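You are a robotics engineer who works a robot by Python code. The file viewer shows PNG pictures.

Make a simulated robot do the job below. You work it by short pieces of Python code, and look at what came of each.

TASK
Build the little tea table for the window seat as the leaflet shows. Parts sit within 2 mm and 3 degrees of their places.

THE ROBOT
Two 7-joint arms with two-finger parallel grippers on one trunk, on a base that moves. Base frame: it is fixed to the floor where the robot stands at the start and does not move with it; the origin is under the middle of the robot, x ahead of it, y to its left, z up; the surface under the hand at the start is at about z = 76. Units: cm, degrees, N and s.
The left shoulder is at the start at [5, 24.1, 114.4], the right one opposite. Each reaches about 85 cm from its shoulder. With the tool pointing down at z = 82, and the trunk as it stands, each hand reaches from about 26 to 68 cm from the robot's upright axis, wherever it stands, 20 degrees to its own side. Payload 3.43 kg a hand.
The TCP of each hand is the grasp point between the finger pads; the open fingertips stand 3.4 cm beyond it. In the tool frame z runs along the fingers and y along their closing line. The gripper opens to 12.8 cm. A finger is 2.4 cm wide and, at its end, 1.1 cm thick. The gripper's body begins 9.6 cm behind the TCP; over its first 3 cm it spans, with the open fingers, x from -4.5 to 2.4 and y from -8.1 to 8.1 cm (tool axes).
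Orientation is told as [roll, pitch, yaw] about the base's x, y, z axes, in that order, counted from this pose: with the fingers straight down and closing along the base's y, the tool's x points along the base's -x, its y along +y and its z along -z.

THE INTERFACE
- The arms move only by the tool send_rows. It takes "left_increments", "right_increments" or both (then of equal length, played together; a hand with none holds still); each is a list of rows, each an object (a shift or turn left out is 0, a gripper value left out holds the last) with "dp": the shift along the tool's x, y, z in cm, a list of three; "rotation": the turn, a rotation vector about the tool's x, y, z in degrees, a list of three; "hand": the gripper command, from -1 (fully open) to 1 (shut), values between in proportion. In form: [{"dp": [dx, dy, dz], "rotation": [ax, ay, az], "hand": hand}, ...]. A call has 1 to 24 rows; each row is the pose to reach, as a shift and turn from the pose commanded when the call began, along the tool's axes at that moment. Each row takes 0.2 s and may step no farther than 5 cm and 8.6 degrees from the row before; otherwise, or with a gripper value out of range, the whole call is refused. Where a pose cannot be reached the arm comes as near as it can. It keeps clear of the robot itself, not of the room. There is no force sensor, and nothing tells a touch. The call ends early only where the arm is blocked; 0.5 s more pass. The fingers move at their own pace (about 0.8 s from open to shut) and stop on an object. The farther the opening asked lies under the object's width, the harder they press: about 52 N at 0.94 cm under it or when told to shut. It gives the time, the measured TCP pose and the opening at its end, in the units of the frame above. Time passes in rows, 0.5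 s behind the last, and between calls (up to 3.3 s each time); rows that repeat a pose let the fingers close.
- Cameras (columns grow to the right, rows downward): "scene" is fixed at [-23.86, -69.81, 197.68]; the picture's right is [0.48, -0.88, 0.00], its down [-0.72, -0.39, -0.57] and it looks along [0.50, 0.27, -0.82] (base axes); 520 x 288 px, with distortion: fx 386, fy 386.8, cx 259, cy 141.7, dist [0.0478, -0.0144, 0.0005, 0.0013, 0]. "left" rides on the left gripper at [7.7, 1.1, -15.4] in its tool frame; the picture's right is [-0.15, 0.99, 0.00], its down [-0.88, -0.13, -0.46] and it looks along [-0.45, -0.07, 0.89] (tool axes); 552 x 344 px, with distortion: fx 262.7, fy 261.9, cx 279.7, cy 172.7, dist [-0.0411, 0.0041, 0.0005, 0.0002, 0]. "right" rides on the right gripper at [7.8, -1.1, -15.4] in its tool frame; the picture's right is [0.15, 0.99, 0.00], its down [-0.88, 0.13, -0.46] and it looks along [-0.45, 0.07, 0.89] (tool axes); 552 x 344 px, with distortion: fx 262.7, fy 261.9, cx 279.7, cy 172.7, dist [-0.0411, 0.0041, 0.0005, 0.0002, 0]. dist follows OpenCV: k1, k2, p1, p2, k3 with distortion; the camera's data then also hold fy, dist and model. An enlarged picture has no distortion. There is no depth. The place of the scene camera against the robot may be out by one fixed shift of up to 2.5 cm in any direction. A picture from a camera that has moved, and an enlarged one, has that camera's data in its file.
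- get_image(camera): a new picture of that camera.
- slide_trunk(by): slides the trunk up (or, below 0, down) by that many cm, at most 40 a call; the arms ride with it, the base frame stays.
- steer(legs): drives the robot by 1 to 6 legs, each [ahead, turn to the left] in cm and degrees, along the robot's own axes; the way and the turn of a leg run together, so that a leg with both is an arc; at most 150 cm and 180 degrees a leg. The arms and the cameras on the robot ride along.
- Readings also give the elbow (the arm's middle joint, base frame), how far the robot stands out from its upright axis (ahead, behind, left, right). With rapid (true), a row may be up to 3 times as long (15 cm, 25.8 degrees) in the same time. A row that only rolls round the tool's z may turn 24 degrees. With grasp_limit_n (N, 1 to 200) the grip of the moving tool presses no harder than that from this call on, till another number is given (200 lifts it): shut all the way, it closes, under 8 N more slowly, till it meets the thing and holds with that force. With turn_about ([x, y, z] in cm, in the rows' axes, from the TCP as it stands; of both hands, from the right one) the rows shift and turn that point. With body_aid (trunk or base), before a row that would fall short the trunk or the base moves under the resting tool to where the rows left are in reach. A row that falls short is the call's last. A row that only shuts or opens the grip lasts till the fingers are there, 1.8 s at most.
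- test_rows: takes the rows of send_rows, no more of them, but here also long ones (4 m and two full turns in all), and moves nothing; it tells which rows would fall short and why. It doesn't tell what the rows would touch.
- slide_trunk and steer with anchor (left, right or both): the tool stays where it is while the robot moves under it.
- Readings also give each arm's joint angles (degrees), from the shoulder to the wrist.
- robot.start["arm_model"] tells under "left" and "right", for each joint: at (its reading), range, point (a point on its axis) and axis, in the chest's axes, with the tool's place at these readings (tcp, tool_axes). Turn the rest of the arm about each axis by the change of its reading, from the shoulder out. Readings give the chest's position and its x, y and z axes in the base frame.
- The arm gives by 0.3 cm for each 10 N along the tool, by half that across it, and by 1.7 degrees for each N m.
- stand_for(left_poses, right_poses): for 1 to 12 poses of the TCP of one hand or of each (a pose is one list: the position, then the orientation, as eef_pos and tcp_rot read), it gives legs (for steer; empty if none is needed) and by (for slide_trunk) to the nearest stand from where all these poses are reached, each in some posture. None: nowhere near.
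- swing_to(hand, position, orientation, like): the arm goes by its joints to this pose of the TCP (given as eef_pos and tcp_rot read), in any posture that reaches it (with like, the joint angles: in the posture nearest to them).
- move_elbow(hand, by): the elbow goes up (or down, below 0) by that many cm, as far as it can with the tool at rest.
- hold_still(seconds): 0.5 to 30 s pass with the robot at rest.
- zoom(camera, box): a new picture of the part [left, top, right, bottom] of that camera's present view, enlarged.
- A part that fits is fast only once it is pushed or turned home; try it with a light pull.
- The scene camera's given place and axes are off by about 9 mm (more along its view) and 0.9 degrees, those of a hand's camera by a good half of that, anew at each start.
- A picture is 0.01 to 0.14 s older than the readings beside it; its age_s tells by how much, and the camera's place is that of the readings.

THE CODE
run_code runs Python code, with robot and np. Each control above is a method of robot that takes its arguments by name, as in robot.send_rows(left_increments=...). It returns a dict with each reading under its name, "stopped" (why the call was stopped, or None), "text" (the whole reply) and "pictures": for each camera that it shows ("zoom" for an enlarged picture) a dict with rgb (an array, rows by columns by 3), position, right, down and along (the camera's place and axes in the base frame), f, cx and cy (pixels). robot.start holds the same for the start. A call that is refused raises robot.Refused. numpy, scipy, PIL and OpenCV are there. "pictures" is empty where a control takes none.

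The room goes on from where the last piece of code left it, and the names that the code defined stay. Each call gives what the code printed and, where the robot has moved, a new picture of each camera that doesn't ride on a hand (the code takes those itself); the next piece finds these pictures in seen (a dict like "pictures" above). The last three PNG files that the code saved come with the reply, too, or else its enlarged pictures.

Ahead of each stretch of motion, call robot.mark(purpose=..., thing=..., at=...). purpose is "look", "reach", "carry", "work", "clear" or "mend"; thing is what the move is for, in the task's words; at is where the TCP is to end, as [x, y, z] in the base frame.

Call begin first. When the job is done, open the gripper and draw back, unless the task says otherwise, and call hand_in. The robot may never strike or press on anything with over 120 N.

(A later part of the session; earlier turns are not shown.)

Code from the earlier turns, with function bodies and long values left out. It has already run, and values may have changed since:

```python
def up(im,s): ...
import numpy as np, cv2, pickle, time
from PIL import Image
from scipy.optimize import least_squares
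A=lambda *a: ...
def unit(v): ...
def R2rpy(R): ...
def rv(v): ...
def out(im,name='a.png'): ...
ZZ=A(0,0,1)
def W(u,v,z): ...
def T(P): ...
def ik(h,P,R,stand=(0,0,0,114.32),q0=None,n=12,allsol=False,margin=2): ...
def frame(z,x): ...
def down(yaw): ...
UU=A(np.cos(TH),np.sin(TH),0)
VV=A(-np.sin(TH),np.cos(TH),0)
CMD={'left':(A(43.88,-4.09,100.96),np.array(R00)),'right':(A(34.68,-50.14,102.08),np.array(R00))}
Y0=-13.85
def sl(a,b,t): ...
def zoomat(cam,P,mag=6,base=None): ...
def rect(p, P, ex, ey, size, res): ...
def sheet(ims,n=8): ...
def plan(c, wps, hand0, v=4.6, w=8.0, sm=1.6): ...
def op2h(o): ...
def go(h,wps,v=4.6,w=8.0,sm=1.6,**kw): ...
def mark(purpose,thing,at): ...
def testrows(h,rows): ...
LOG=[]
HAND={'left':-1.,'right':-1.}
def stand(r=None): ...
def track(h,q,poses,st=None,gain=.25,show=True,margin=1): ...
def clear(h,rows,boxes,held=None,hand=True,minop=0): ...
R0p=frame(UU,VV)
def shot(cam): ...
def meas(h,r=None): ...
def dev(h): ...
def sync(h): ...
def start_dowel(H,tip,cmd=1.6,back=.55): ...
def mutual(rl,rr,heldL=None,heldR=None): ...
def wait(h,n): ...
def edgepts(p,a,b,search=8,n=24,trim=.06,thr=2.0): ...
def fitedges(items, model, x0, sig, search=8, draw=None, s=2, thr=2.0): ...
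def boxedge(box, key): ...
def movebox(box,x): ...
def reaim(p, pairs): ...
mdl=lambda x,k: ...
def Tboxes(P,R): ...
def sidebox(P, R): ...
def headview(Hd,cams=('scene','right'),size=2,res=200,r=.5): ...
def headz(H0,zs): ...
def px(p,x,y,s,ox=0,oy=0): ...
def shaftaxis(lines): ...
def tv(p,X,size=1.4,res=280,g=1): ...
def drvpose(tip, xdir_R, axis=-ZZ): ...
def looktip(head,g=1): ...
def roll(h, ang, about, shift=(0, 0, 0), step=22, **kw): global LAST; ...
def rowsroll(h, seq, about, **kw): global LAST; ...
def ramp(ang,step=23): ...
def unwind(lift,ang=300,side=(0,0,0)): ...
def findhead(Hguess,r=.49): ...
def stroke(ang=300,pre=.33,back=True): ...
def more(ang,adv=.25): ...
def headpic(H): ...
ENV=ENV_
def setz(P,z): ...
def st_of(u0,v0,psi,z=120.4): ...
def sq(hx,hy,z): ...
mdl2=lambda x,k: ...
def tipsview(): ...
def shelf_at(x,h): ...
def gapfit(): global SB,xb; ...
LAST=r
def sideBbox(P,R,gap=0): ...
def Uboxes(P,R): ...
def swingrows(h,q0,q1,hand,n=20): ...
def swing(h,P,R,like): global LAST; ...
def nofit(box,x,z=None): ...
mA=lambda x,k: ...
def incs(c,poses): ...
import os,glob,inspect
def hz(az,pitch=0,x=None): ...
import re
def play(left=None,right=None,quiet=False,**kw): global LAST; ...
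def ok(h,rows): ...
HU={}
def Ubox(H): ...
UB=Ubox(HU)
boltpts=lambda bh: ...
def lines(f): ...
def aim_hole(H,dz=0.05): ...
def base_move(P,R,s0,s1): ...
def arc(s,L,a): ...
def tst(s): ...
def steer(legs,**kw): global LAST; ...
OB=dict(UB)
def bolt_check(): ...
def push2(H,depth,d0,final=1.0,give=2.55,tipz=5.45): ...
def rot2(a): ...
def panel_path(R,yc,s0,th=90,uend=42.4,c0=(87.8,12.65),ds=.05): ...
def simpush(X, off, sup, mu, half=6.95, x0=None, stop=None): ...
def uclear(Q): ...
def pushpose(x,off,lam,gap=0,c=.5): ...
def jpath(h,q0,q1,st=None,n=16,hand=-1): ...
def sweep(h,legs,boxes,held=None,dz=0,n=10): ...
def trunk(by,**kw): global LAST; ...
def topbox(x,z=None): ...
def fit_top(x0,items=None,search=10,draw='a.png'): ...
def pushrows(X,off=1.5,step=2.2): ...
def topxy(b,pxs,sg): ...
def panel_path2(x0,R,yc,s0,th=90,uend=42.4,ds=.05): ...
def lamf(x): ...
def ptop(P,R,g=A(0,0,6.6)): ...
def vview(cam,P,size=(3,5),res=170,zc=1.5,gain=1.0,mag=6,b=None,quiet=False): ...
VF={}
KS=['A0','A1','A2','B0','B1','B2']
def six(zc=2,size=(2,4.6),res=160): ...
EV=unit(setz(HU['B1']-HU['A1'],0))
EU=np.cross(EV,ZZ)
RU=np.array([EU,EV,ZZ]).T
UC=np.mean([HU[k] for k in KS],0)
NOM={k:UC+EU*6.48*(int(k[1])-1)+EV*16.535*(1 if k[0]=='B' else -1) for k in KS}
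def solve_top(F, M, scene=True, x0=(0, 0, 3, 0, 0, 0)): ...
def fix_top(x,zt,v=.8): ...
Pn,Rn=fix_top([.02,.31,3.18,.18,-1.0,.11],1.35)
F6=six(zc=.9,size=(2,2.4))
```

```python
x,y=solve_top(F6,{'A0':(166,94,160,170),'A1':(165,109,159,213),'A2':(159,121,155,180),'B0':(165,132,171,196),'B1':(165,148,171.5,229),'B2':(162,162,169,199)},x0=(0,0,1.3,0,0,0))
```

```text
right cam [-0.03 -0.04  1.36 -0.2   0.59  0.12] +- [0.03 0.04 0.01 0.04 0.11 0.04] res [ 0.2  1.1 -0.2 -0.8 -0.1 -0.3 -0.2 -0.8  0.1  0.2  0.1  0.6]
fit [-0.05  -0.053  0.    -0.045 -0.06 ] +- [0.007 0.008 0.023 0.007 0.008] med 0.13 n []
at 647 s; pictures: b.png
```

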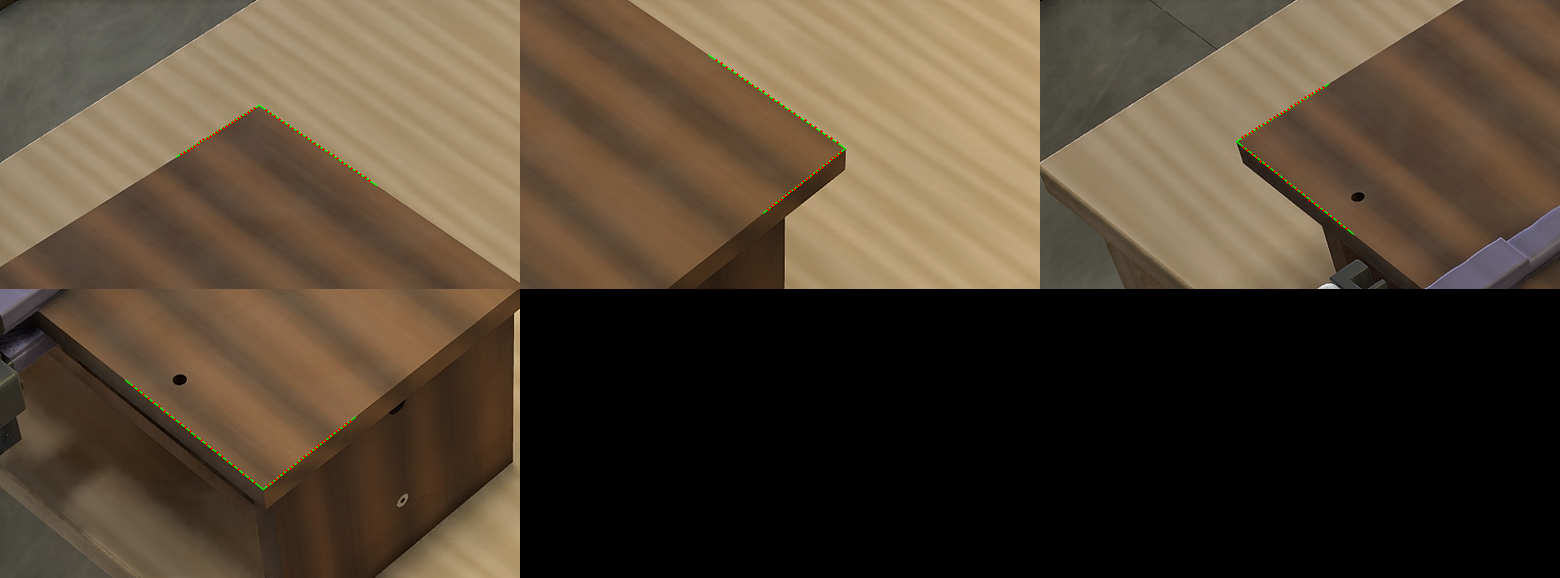

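```python
Pl,Rl=CMD['left']
go('left',[(Pl+W(.04,.045,-.25),Rl,1,.3),(Pl+W(.04,.045,-1.15),Rl,1,.3)],sm=.6); dev('left')
F6=six(zc=.9,size=(2,2.4))
```

```text
left T [46.52  5.63 94.89] err(uvz) [-0.05 -0.05  0.53] rot [ 0.2 -0.3 -0. ] open 1.79 q [24, 21, -77, 106, -62, -71, -1]
left dev [-0.01 -0.    0.5 ] [ 0.21 -0.33 -0.06]
right right of picture = [ 0.74 -0.68  0.  ] elev -15.6
right right of picture = [ 0.64 -0.77  0.  ] elev -13.7
right right of picture = [ 0.56 -0.83  0.  ] elev -12.1
right right of picture = [ 0.93 -0.37  0.  ] elev -8.4
right right of picture = [ 0.89 -0.46  0.  ] elev -8.1
right right of picture = [ 0.85 -0.53  0.  ] elev -7.7
at 648 s; pictures: scene, a.png
```

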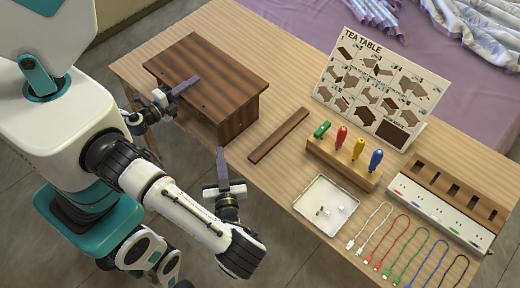

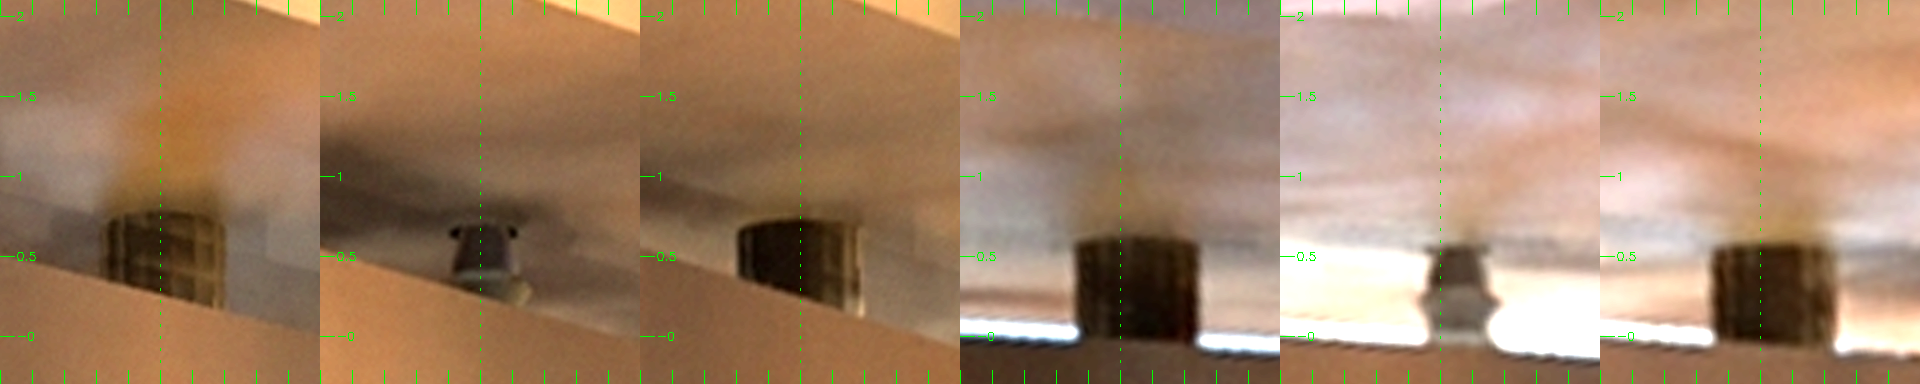

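```python
TOPB=(UC+ZZ*1.4,RU,A(12.5,20,1.1)); ENV['top']=TOPB
Pl,Rl=CMD['left']; Pm_,Rm_=meas('left'); Pl0=setz(Pl,Pm_[2]-.1); o=op2h(3.6)
qL=LAST['left_joint angles']
for yaw in (-20,-60):
    Rd=down(Y0+yaw); Pp=HU['B1']+ZZ*(2.45+3.45+1.2)
    rl=[(Pl0,Rl,1),(Pl0,Rl,o),(Pl0,Rl,o)]+plan((Pl0,Rl),[(Pl0-UU*10.8,Rl,o,3.5),(W(38,10,103),sl(Rl,Rd,.12),op2h(2)),(W(48,19,104),sl(Rl,Rd,.6),1),(Pp+ZZ*1,Rd,1),(Pp,Rd,1,1.5)],o)
    print(yaw,len(rl),clear('left',rl[6:],dict(ENV,**OB)),testrows('left',rl)); track('left',qL,rl[3::4]+rl[-1:])
st5=arc(stand(),17.5,0); st5=(*st5[:3],110.); print(tst(st5))
for h,sg,F in (('left',-1,HU['B1']+EV*.9-ZZ*2.43),('right',1,HU['A1']-EV*.9-ZZ*2.43)):
    for nm,xx in (('up',ZZ),('front',-UU),('down',-ZZ),('back',UU)):
        R=frame(sg*EV,xx)
        for dist in (4,14):
            sols=[q for q in ik(h,F-R[:,2]*dist,R,st5,n=10,allsol=True) if q[2]<-40 and q[0]>-10]
            print(h,nm,dist,[np.round(q).astype(int).tolist() for q in sols[:2]])
```

```text
-20 23 {'top': (0.49, 0), 'B': (3.7, 16), 'pinsB': (2.65, 16)} left hand would fall short: row 7, 8, 9, 10, 11, 12, 13, 14, 15, 16, 17, 18, 19, 20, 21, 22, 23 (row 7: the arm would meet the robot's body; short by 1.2 cm and 1.0 degrees; another posture of the arm reaches the last pose; with body_aid the robot looks for a place from which the rows are in reach)
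[45  6 95] [ 22  21 -77 108 -63 -71  -2] elb [ 17  34 -27] 
[37  8 99] [ 13  25 -79 127 -65 -83 -12] elb [ 12  35 -28] 
[ 42  14 103] [  18   10  -51  135  -34 -102  -30] elb [ 16  28 -29] 
[ 48  19 104] [  31  -12  -19  117  -26 -114  -44] elb [ 22  17 -25] ERR 2.2
[ 52  21 102] [  52  -22   14   86  -40 -114  -46] elb [ 29  13 -16] ERR 7.3
[ 54  22 100] [  61  -22   27   70  -43 -114  -41] elb [ 31  13 -13] ERR 5.9
-60 21 {'top': (0.55, 1), 'B': (3.7, 14), 'pinsB': (2.65, 14)} left hand would fall short: row 7, 8, 9, 10, 11, 12, 13, 14, 15, 16, 17, 18, 19, 20, 21 (row 7: the arm would meet the robot's body; short by 1.3 cm and 1.0 degrees; another posture of the arm reaches the last pose; with body_aid the robot looks for a place from which the rows are in reach)
[45  6 95] [ 22  21 -77 108 -63 -71  -2] elb [ 17  34 -27] 
[37  8 99] [ 14  26 -79 129 -63 -82 -15] elb [ 12  36 -28] 
[ 43  15 104] [  25   18  -47  138  -13 -104  -37] elb [ 19  32 -27] 
[ 49  20 103] [  47   15  -31  110   24 -114  -35] elb [ 28  31 -19] ERR 3.7
[ 53  22 101] [  67   18  -45   71   54 -114  -30] elb [ 33  33 -10] ERR 0.3
[ 54  22 100] [  68   19  -47   70   56 -113  -29] elb [ 33  33 -10] 
[15.8  1.1  4.8]
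left up 4 [[33, 65, -49, 85, 162, -82, 76], [33, 65, -49, 85, 162, -82, 76]]
left up 14 [[38, 65, -49, 65, 162, -101, 74], [38, 65, -49, 65, 162, -101, 74]]
left front 4 [[33, 65, -49, 85, 162, -82, -14], [33, 65, -49, 85, 162, -82, -14]]
left front 14 [[37, 64, -47, 65, 161, -102, -15], [37, 64, -47, 65, 161, -102, -15]]
left down 4 [[101, 61, -144, 85, -161, -82, -135]]
left down 14 []
left back 4 [[33, 65, -49, 85, 162, -82, 166], [33, 65, -49, 85, 162, -82, 166]]
left back 14 [[38, 65, -49, 65, 162, -101, 164], [38, 65, -49, 65, 162, -101, 164]]
right up 4 []
right up 14 []
right front 4 []
right front 14 []
right down 4 []
right down 14 []
right back 4 []
right back 14 []
at 648 s; pictures: scene
```

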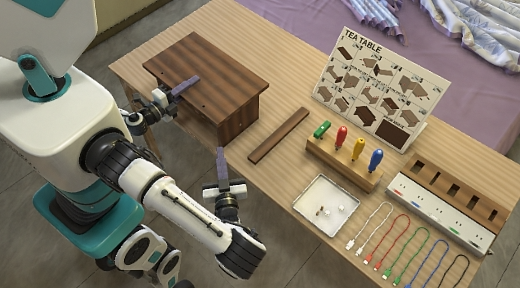

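```python
Pq=W(35.6,16,T(Pl0)[2])
base_rl=[(Pl0,Rl,1),(Pl0,Rl,o),(Pl0,Rl,o)]
for yaw,vias in [(-60,[(W(37,24,103),.1),(W(47,26,106),.55)]),(-45,[(W(38,28,102),.1),(W(50,30,105),.6)]),(-80,[(W(38,28,102),.1),(W(50,30,105),.6)])]:
    Rd=down(Y0+yaw); Pp=HU['B1']+ZZ*(2.45+3.45+1.2)
    rl=base_rl+plan((Pl0,Rl),[(Pq,Rl,o,3.5)]+[(p,sl(Rl,Rd,t),1 if t>.3 else o) for p,t in vias]+[(Pp+ZZ*1,Rd,1),(Pp,Rd,1,1.5)],o)
    print(yaw,len(rl),clear('left',rl[6:],dict(ENV,**OB)),testrows('left',rl)); track('left',qL,rl[7::4]+rl[-1:])
for nm,xx in (('up',ZZ),('front',-UU),('down',-ZZ)):
    R=frame(EV,xx); F=HU['A1']-EV*.9-ZZ*2.43
    for dist in (4,14):
        sols=ik('right',F-R[:,2]*dist,R,st5,n=14,allsol=True)
        print(nm,dist,[np.round(q).astype(int).tolist() for q in sols[:4]])
```

```text
-60 23 {'top': (0.3, 1), 'B': (3.7, 16), 'pinsB': (2.65, 16)} left hand would fall short: row 9, 10, 11, 12, 13, 14, 15, 16 (row 9: the arm would meet the robot's body; short by 3.7 cm and 2.0 degrees; another posture of the arm reaches the last pose; with body_aid the robot looks for a place from which the rows are in reach)
[37 16 95] [ 12  44 -79 127 -71 -74   5] elb [ 10  44 -23] 
[ 39  24 104] [ 23  63 -60 143 -20 -78  -6] elb [ 12  51 -14] ERR 6.9
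[ 47  26 106] [  52   46  -45  129   38 -100  -20] elb [ 23  46 -13] 
[ 52  23 103] [  67   29  -50   90   57 -110  -23] elb [ 31  38 -10] 
[ 54  22 100] [  71   22  -54   70   62 -110  -27] elb [33 34 -8] 
-45 24 {'top': (0.34, 1), 'B': (3.7, 17), 'pinsB': (2.65, 17)} left hand would fall short: row 6, 7, 8, 9 (row 6: joint 4 at its end (1 is at the shoulder); short by 3.4 cm and 5.0 degrees; another posture of the arm reaches the last pose; with body_aid the robot looks for a place from which the rows are in reach)
[37 16 95] [ 12  45 -79 127 -72 -74   6] elb [ 10  44 -23] 
[ 39  28 102] [ 20  72 -63 143 -32 -70   7] elb [ 10  53 -10] ERR 3.2
[ 47  30 104] [ 48  55 -49 131  31 -89 -12] elb [ 20  49 -12] 
[ 52  26 103] [  65   34  -51   97   54 -107  -12] elb [ 30  40 -10] 
[ 54  22 100] [  71   22  -54   70   63 -109  -12] elb [33 34 -8] 
[ 54  22 100] [  72   22  -56   70   64 -109  -11] elb [33 34 -8] 
-80 23 {'top': (0.34, 1), 'B': (3.7, 16), 'pinsB': (2.65, 16)} left hand would fall short: row 11, 12, 13, 14, 15, 16, 17, 18, 19, 20 (row 11: joint 4 at its end (1 is at the shoulder); short by 0.7 cm and 1.0 degrees; another posture of the arm reaches the last pose; with body_aid the robot looks for a place from which the rows are in reach)
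[37 16 95] [ 12  45 -79 127 -72 -74   6] elb [ 10  45 -23] 
[ 40  28 102] [ 22  77 -64 143 -30 -63   6] elb [ 9 54 -8] ERR 3.2
[ 48  30 104] [ 56  62 -54 127  45 -79 -31] elb [19 51 -8] 
[ 52  25 103] [  73   35  -60   89   66 -101  -40] elb [30 41 -7] 
[ 54  22 100] [  77   25  -65   70   72 -104  -44] elb [33 35 -6] 
up 4 [[-10, 65, -8, 109, 154, -64, 80], [-10, 65, -8, 109, 154, -64, 80], [-60, 115, 9, 109, 32, 66, -152], [0, 14, 26, 109, -70, 104, -65]]
up 14 [[-22, 70, 4, 96, 162, -80, 74], [-22, 70, 4, 96, 162, -80, 74], [-21, 82, -8, 96, -5, 78, -118], [-11, 43, 21, 96, -45, 95, -82]]
front 4 [[-64, 108, 18, 109, 24, 63, 125], [-2, 19, 23, 109, -66, 99, -157], [1, 11, 29, 109, -72, 107, -154], [-10, 42, 9, 109, -49, 78, -170]]
front 14 [[-50, 99, 6, 96, 13, 79, 134], [-7, 36, 26, 96, -51, 101, -166], [-5, 33, 29, 96, -54, 104, -164], [-10, 41, 23, 96, -47, 97, -170]]
down 4 [[-12, 56, -1, 109, -35, 68, 88], [-62, 110, 15, 109, -154, -64, -147], [-11, 45, 7, 109, 134, -75, -83], [104, 78, -145, 109, 16, 61, 43]]
down 14 [[-17, 55, 14, 96, -34, 87, 88], [-49, 103, 1, 96, -162, -80, -140], [-49, 103, 1, 96, -162, -80, -140], [-13, 48, 19, 96, 140, -92, -86]]
at 648 s; pictures: scene
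```

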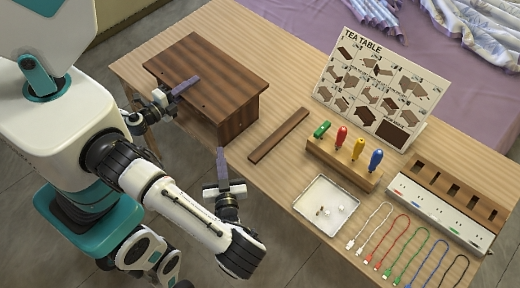

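```python
Pp=HU['B1']+ZZ*(2.45+3.45+1.2); good=None
for yaw,az,p1,p2 in [(-90,-25,W(40,24,101),W(52,27,105)),(-100,-35,W(39,25,100.5),W(52,28,105)),(-70,-25,W(40,24,101),W(53,26,106))]:
    Rd=down(Y0+yaw); R1=rv(ZZ*az)@R0p; R2=sl(R1,Rd,.5)
    rl=base_rl+plan((Pl0,Rl),[(Pq,Rl,o,3.5),(W(36,20,99.5),sl(Rl,R1,.6),o),(p1+ZZ*1,sl(R1,Rd,.08),op2h(2)),(p2,R2,1),(Pp+ZZ*1,Rd,1),(Pp,Rd,1,1.5)],o)
    t=testrows('left',rl); print(yaw,len(rl),clear('left',rl[9:],dict(ENV,**OB)),clear('left',rl[3:10],{'top':(UC+ZZ*1.6,RU,A(12.5,20,.9)),'B':UB['B']}),t)
    if t.startswith('every'): good=rl; track('left',qL,rl[7::4]+rl[-1:]); break
```

```text
-90 24 {'top': (1.2, 14), 'B': (3.7, 14), 'pinsB': (2.65, 14)} {'top': (0.76, 4), 'B': (5.06, 6)} every row is in reach
[37 15 95] [ 12  44 -80 126 -72 -74   6] elb [ 10  44 -23] 
[ 41  24 102] [ 29  82 -68 137 -46 -32  22] elb [ 9 55 -5] 
[ 51  27 105] [ 69  67 -72 121  54 -52 -44] elb [18 52 -4] 
[ 53  24 103] [ 82  43 -75  95  75 -84 -49] elb [29 44 -3] 
[ 54  22 100] [ 85  27 -80  70  83 -96 -53] elb [33 37 -2] 
[ 54  22 100] [ 86  27 -80  70  84 -96 -53] elb [33 37 -2]
at 648 s; pictures: scene
```

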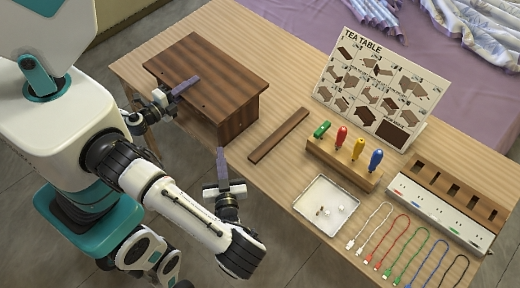

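```python
mark('clear','top panel',Pp); play(left=good); d0=dev('left')
F6=six(zc=.6,size=(2,2))
```

```text
left T [ 53.64  22.28 100.2 ] err(uvz) [ 0.11 -0.05 -0.05] rot [-0.  -0.1 -0. ] open 0.0 q [86, 28, -82, 70, 85, -95, -52]
left dev [ 0.11  0.03 -0.02] [ 0.02 -0.15 -0.04]
right right of picture = [ 0.74 -0.68  0.  ] elev -15.6
right right of picture = [ 0.64 -0.77  0.  ] elev -13.7
right right of picture = [ 0.56 -0.83  0.  ] elev -12.1
right right of picture = [ 0.93 -0.37  0.  ] elev -8.4
right right of picture = [ 0.89 -0.46  0.  ] elev -8.1
right right of picture = [ 0.85 -0.53  0.  ] elev -7.7
at 654 s; pictures: scene, a.png
```

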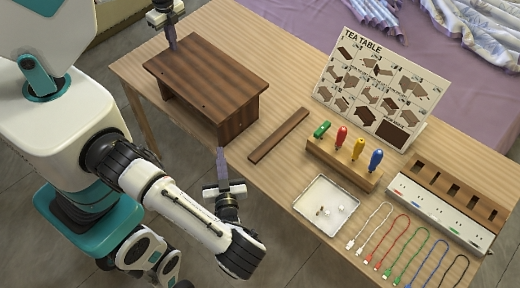

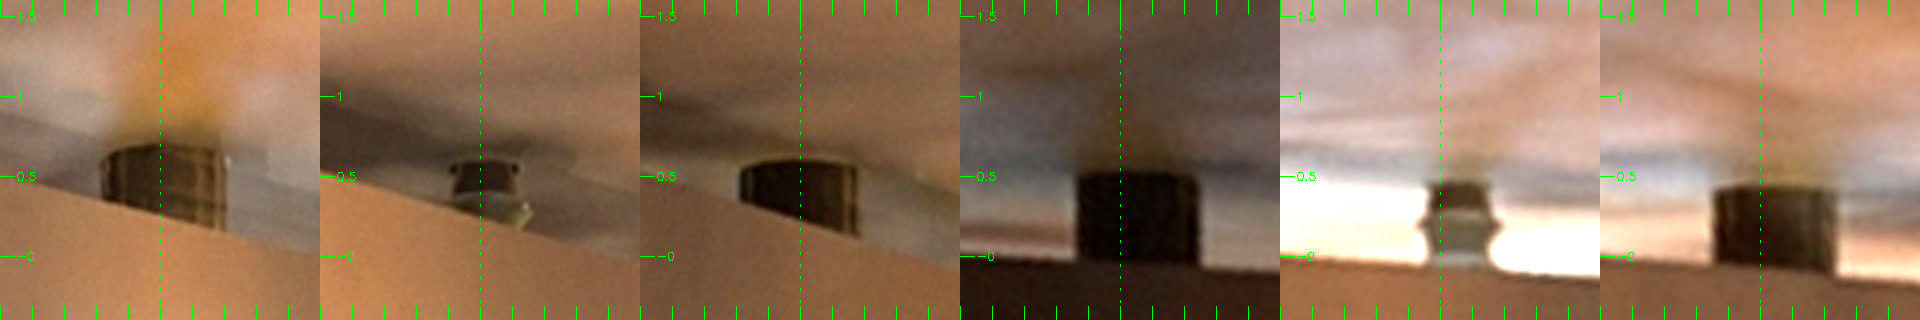

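```python
ZS=98.38; Pl,Rl=CMD['left']; mark('work','top panel pressed home',setz(Pl,ZS))
go('left',[(setz(Pl,ZS+.5),Rl,1,.8),(setz(Pl,ZS-2.2),Rl,1,.5)],sm=.8); d=dev('left'); print('give',d[2]-d0[2],'height',CMD['left'][0][2]+d[2]-ZS)
def six(zc=2,size=(2,4.6),res=160):
    b=shot('right'); ims=[]; F={}
    for k in KS:
        im,ex=vview('right',HU[k],size=size,res=res,zc=zc,gain=2.6,b=b,quiet=True); ims.append(im); F[k]=(*vview.last,ex)
    out(sheet(ims,6),'a.png'); return F
F6=six(zc=.6,size=(2,2))
```

```text
left T [53.59 22.34 98.92] err(uvz) [0.06 0.01 2.74] rot [-0.1 -0.7 -0. ] open 0.0 q [85, 27, -83, 70, 84, -92, -53]
left dev [0.1  0.08 2.65] [-0.09 -0.71 -0.02]
give 2.678064553387273 height 0.45413116526054864
at 656 s; pictures: scene, a.png
```

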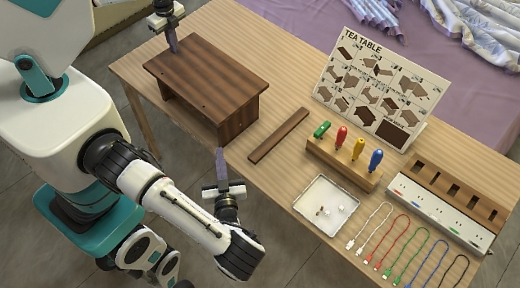

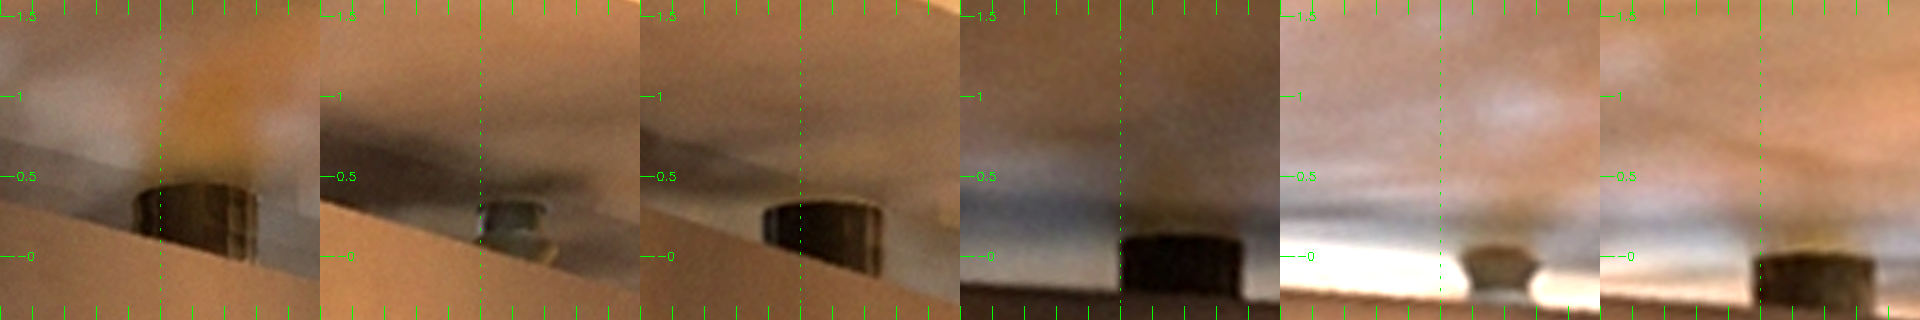

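```python
Pl,Rl=CMD['left']
go('left',[(Pl-ZZ*.5,Rl,1,.3)],sm=.5); d=dev('left'); print('give',d[2]-d0[2],'height',CMD['left'][0][2]+d[2]-ZS); dev('right'); print(LAST['chest position'],LAST['chest axes'])
F6=six(zc=.2,size=(2,2))
```

```text
left T [53.59 22.34 98.89] err(uvz) [0.06 0.01 3.21] rot [-0.1 -0.7 -0. ] open 0.0 q [85, 27, -83, 70, 84, -92, -53]
left dev [0.09 0.08 3.13] [-0.1  -0.72 -0.02]
give 3.1496997627926504 height 0.42576637466592615
right dev [-0.37 -0.07  0.19] [ 0.25 -0.4   0.07]
[-2.1, 0.13, 123.27] [[0.9876, -0.1568, 0.0053], [0.1568, 0.9876, 0.0007], [-0.0054, 0.0002, 1.0]]
at 656 s; pictures: scene, a.png
```

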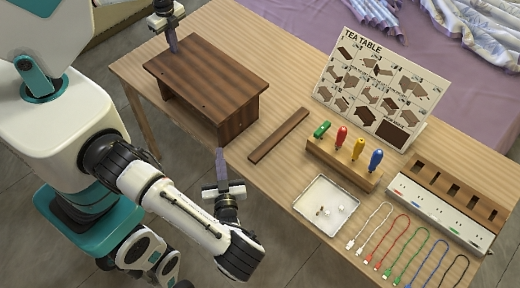

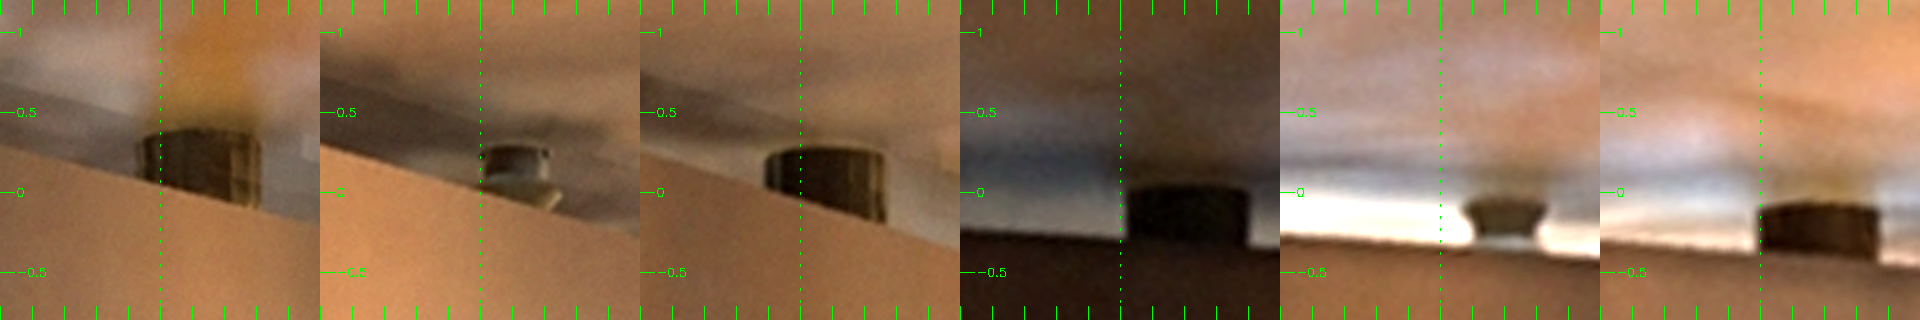

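```python
Pl,Rl=CMD['left']; P2=W(52.9,-3,0)
rl=plan(CMD['left'],[(setz(Pl,ZS+.6),Rl,1,1.5),(setz(Pl,ZS+2.2)-VV*2,Rl,1,3),(setz(P2,ZS+2.2)+VV*2,Rl,1,4.5),(setz(P2,ZS+1.0),Rl,1,1.5)],1.,sm=1)
if ok('left',rl+[(setz(P2,ZS-3),Rl,1)]):
    mark('work','top panel pressed home',setz(P2,ZS)); play(left=rl); d0=dev('left')
    F6=six(zc=.4,size=(2,1.6)); a0=np.array(Image.open('a.png'))
    go('left',[(setz(P2,ZS-2.3),Rl,1,.5)],sm=.8); d=dev('left'); print('give',d[2]-d0[2],'height',CMD['left'][0][2]+d[2]-ZS)
    F6=six(zc=.2,size=(2,1.6)); out(np.vstack([a0,np.array(Image.open('a.png'))]),'a.png')
```

```text
left T [52.75 -3.11 99.57] err(uvz) [-0.15 -0.11  0.19] rot [0.1 0.  0.1] open 0.0 q [87, -12, -84, 43, 83, -93, -40]
left dev [-0.06 -0.02  0.15] [ 0.11 -0.02  0.12]
left T [52.83 -3.19 98.8 ] err(uvz) [-0.07 -0.19  2.72] rot [-0.1 -0.5 -0. ] open 0.0 q [86, -12, -83, 42, 82, -92, -41]
left dev [-0.04 -0.09  2.71] [-0.08 -0.53  0.03]
give 2.561221587486628 height 0.41333416850440585
at 661 s; pictures: scene, a.png
```

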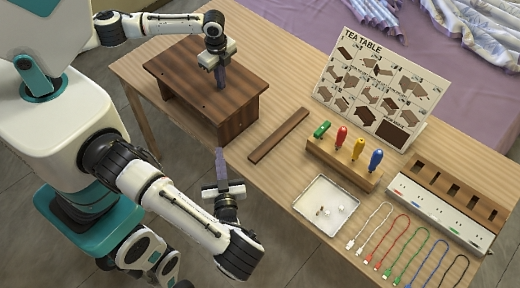

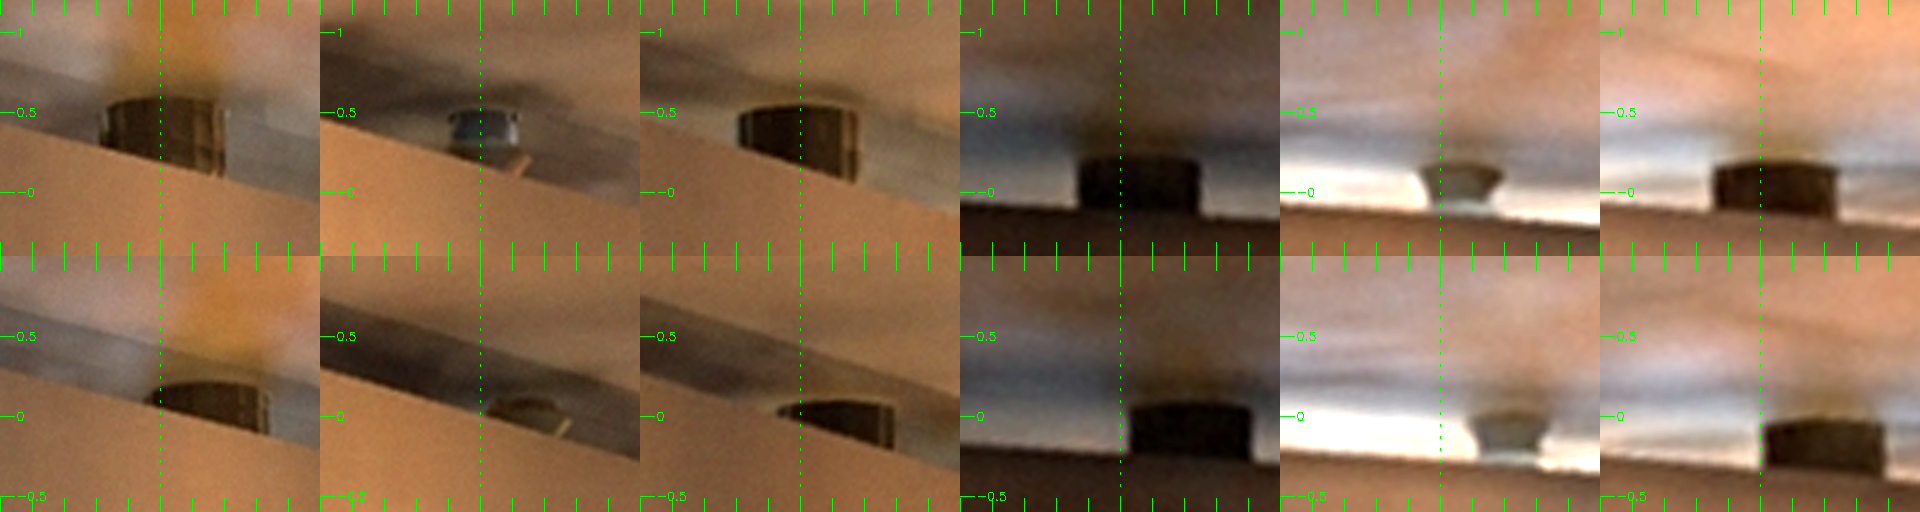

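```python
Pl,Rl=CMD['left']
go('left',[(Pl-ZZ*.8,Rl,1,.3)],sm=.5); d=dev('left'); print('give',d[2]-d0[2],'height',CMD['left'][0][2]+d[2]-ZS); print(LAST['chest position'],LAST['chest axes'])
a0=np.array(Image.open('a.png'))[256:]
F6=six(zc=.2,size=(2,1.6)); out(np.vstack([a0,np.array(Image.open('a.png'))]),'a.png')
```

```text
STOPPED stopped in row 3 (left hand): the arm was blocked; the commanded pose is now the measured one {} []
left T [53.09 -3.1  98.78] err(uvz) [ 0.19 -0.1   3.5 ] rot [-0.2 -0.4 -0. ] open 1.39 q [86, -12, -83, 42, 81, -92, -41]
Traceback (most recent call last):
  File "code211", line 2, in <module>
    go('left',[(Pl-ZZ*.8,Rl,1,.3)],sm=.5); d=dev('left'); print('give',d[2]-d0[2],'height',CMD['left'][0][2]+d[2]-ZS); print(LAST['chest position'],LAST['chest axes'])
    ~~^^^^^^^^^^^^^^^^^^^^^^^^^^^^^^^^^^^
  File "code136", line 16, in play
    print('STOPPED',r['stopped'],short,[r[key] for key in r if 'out of reach' in key]); report(r,d); raise RuntimeError('stopped')
                                                                                                     ^^^^^^^^^^^^^^^^^^^^^^^^^^^^^
RuntimeError: stopped
at 662 s; pictures: scene
```

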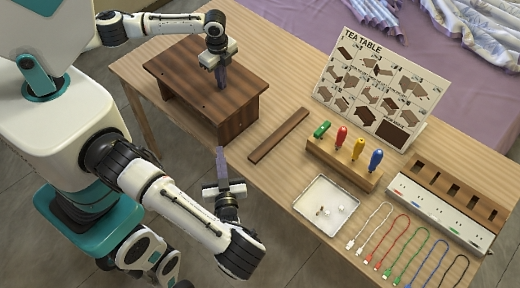

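View /workdir/runs/start0/leaf_r.png

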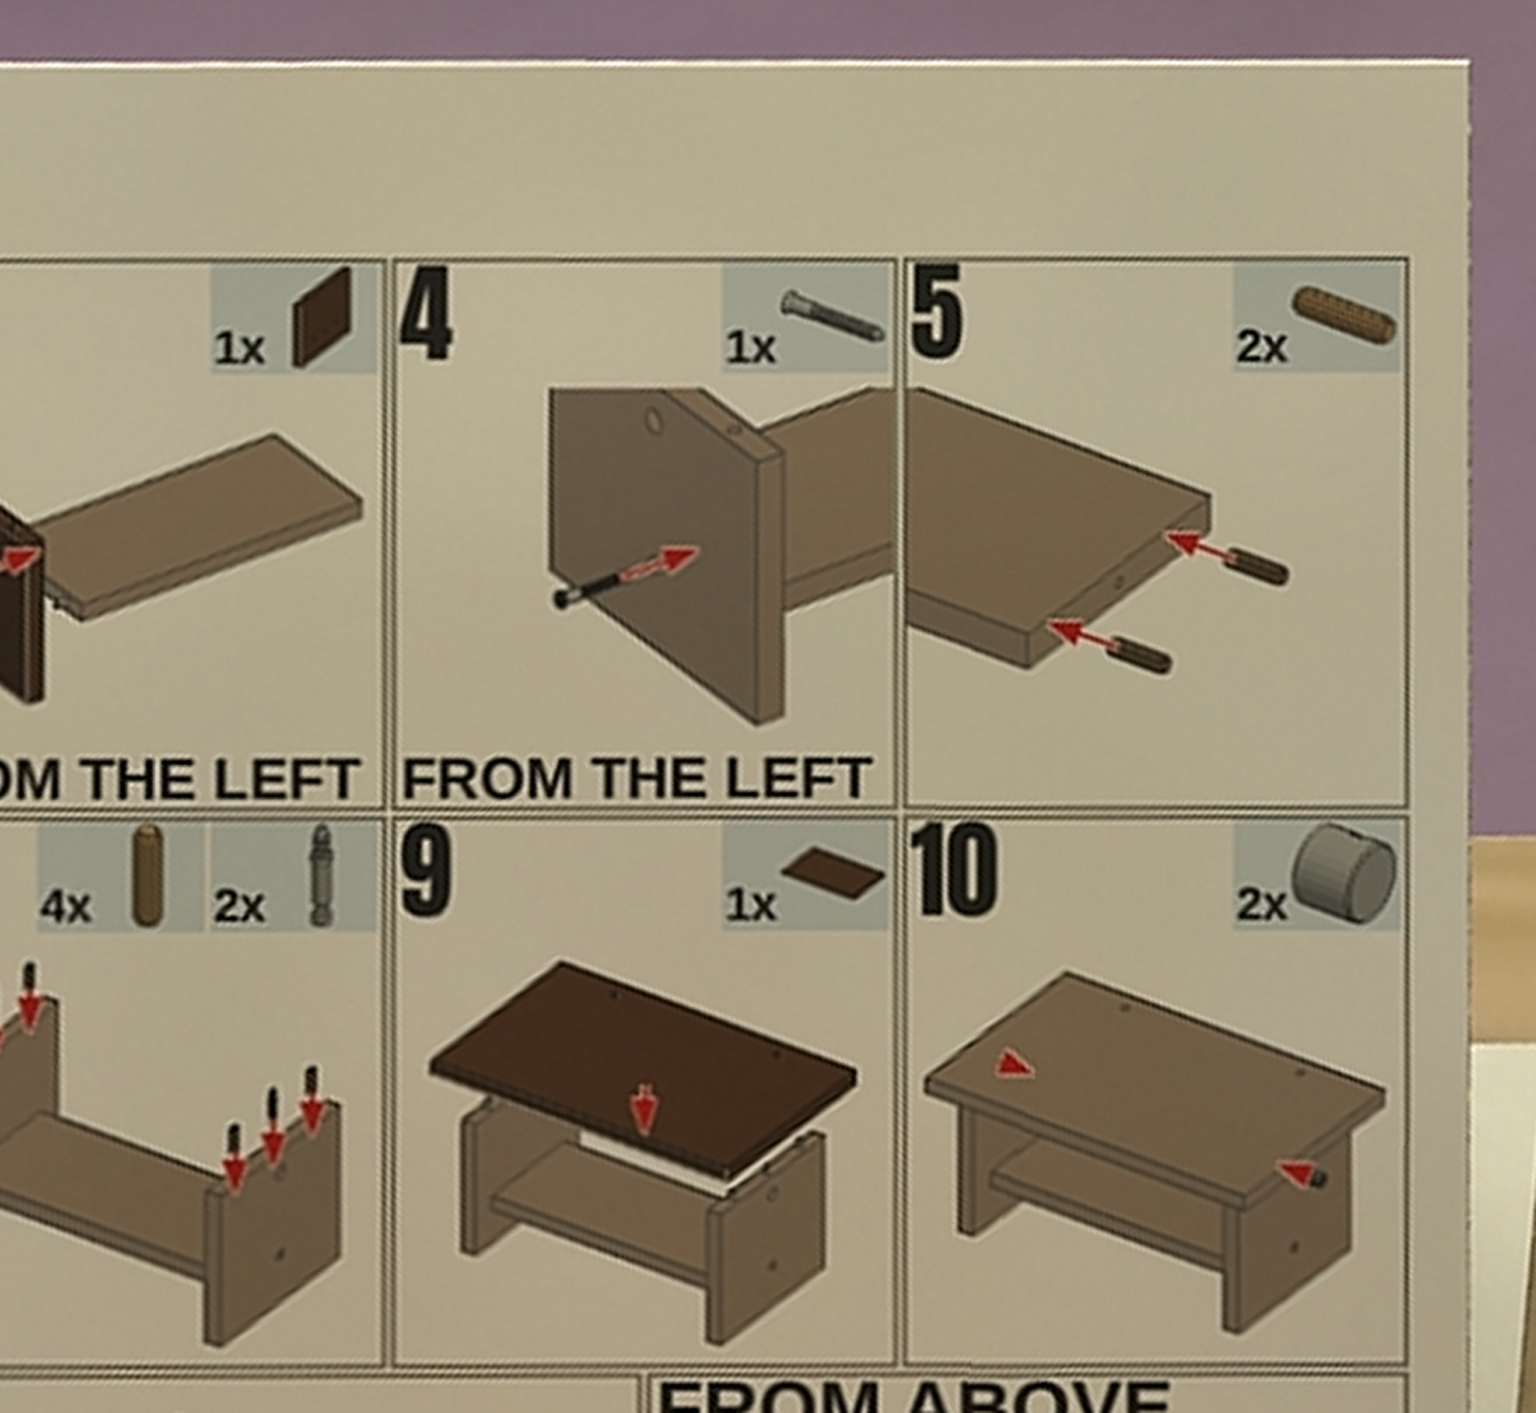

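```python
print(LAST['text'][:700]); sync('left'); dev('right')
F6=six(zc=.4,size=(2,1.6))
out(up(zoomat('left',CMD['left'][0]-ZZ*3.4,3)['rgb'],2),'b.png')
s=shot('scene'); out(up(zoomat('scene',UC,3,s)['rgb'],2),'c.png')
```

```text
time_s: 661.8
left_eef_pos: [50.8, -15.72, 98.78]
left_tcp_rot: [0.4, -0.2, -103.9]
left_opening: 1.39
left_joint angles: [86.0, -12.2, -82.7, 41.9, 81.3, -92.3, -41.1]
left_elbow: [35.3, 9.78, 121.4]
right_eef_pos: [26.76, -29.33, 92.72]
right_tcp_rot: [-124.5, -89.8, 161.6]
right_opening: 0.01
right_joint angles: [14.9, 83.4, -83.8, 113.2, -128.6, -54.8, 171.9]
right_elbow: [-3.49, -55.26, 117.85]
left joints allow a turn about the tool's z of: [130.0, -210.0]
trunk travel left (down, up): [-40.4, -0.3]
robot x, y, heading: [-1.75, -0.19, -9.0]
stands out: [60.8, 28.0, 30.2, 60.7]
chest position: [-1.78, 0.1, 123.12]
chest axes: [[0.9876, -0.1571, 0.0019], [0.1571, 0.9876, -0.0003], [-0.00
right dev [-0.23 -0.14  0.72] [ 0.19 -0.21  0.1 ]
at 662 s; pictures: a.png, b.png, c.png
```

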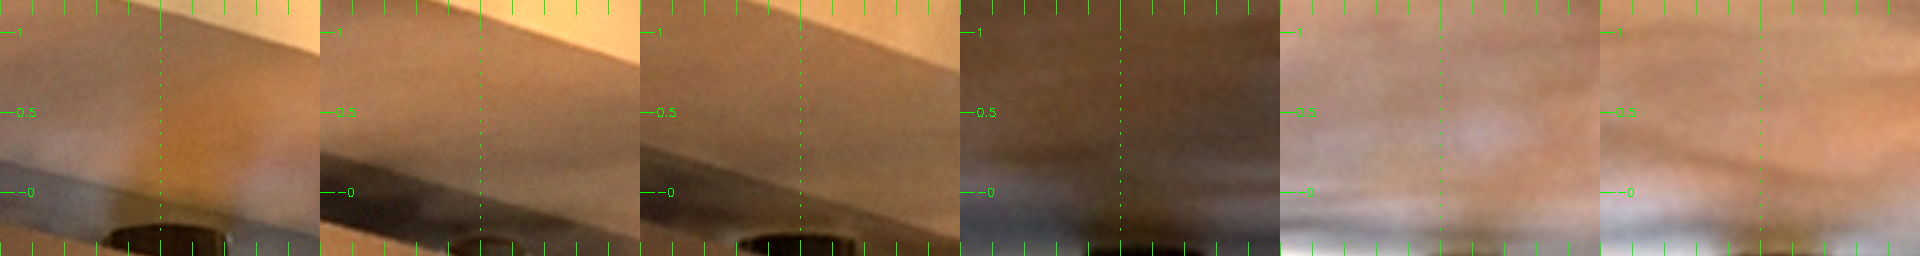

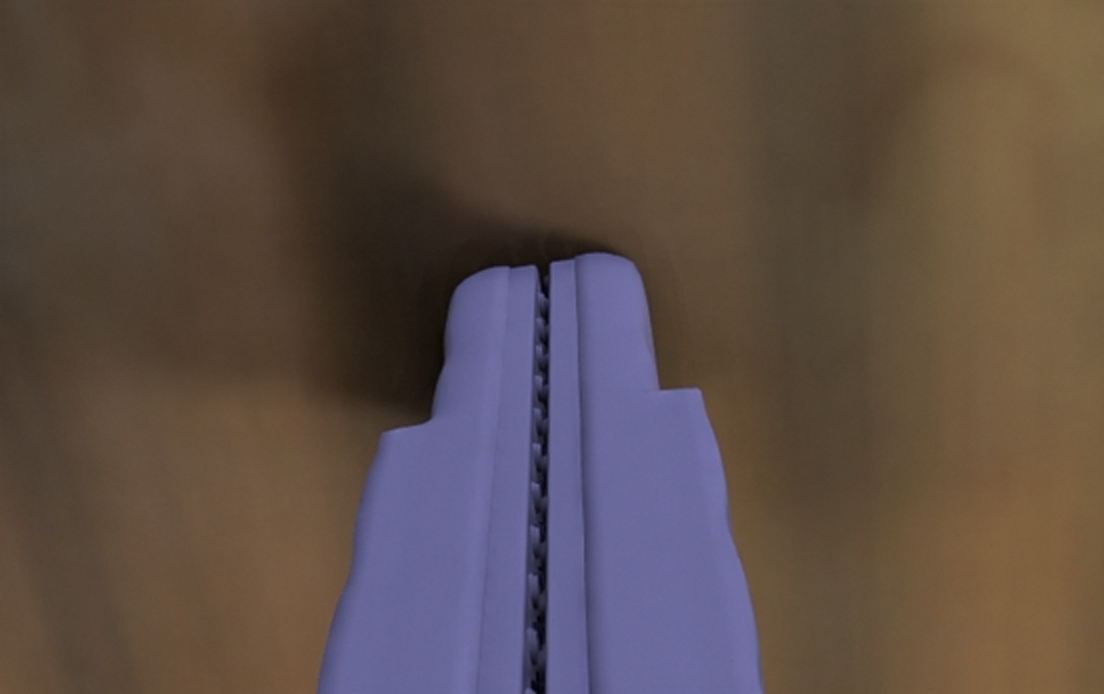

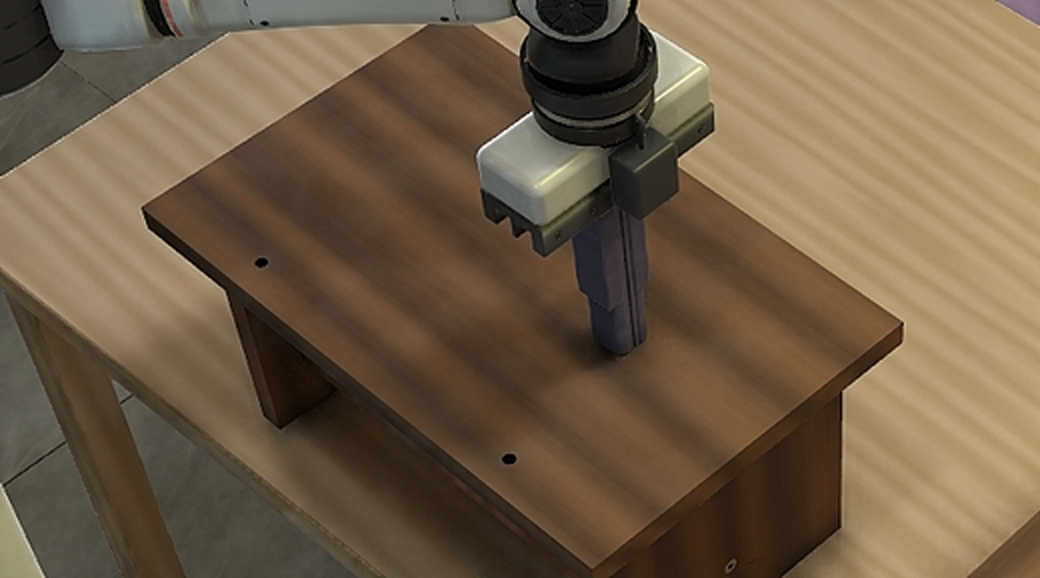

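```python
sync('left'); sync('right'); HAND['left']=1.0
print(len(LOG))
for i,(h,c,R,m,Rm) in enumerate(LOG):
    t=T(c)
    if h=='right' and t[2]>108: print(i,np.round(t,2),np.round(T(m-c),2),np.round(R2rpy(R)))
print(len(os.listdir('pics')),sorted(os.listdir('pics'))[:5])
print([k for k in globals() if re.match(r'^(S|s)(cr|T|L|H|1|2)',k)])
```

```text
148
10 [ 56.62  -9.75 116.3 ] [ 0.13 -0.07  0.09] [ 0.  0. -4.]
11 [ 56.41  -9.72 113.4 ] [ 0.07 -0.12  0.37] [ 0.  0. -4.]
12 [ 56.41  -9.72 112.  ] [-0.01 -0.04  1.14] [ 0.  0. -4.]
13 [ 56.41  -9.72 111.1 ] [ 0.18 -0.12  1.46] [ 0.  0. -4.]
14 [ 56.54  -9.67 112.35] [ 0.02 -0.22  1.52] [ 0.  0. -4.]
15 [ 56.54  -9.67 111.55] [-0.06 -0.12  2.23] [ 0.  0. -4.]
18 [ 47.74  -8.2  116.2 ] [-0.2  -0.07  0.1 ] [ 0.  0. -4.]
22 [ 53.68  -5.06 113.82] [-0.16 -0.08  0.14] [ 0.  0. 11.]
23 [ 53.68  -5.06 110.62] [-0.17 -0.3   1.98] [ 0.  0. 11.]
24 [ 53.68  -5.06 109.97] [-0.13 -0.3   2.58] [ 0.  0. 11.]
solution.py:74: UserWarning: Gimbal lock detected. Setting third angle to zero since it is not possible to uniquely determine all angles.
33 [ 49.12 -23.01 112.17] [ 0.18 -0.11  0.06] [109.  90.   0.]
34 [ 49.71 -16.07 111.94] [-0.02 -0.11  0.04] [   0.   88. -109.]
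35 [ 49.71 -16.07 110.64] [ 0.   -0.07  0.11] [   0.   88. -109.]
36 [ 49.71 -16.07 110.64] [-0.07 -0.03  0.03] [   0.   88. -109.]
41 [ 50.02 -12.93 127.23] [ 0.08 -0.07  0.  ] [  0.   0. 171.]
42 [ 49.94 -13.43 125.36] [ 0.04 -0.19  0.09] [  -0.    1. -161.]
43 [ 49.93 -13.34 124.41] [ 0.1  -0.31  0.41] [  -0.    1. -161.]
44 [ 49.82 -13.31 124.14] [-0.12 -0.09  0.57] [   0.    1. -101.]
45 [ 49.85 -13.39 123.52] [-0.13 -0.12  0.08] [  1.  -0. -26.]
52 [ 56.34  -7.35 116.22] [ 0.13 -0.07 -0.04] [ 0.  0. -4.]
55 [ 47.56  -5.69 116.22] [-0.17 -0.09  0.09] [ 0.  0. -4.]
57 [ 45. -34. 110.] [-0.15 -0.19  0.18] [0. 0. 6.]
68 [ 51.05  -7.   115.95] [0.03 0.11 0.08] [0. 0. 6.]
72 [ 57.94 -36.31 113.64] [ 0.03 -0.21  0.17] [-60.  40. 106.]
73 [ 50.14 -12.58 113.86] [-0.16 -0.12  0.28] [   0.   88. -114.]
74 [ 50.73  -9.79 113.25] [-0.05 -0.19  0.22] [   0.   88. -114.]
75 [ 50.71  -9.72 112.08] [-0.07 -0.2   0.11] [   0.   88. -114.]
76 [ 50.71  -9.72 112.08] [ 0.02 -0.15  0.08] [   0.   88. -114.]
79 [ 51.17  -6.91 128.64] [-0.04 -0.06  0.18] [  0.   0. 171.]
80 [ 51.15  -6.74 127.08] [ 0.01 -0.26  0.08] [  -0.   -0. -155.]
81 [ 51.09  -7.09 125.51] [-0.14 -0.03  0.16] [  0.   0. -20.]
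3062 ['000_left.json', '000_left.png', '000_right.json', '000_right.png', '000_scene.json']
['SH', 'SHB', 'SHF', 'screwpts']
at 662 s; pictures: none, as the robot has not moved
```

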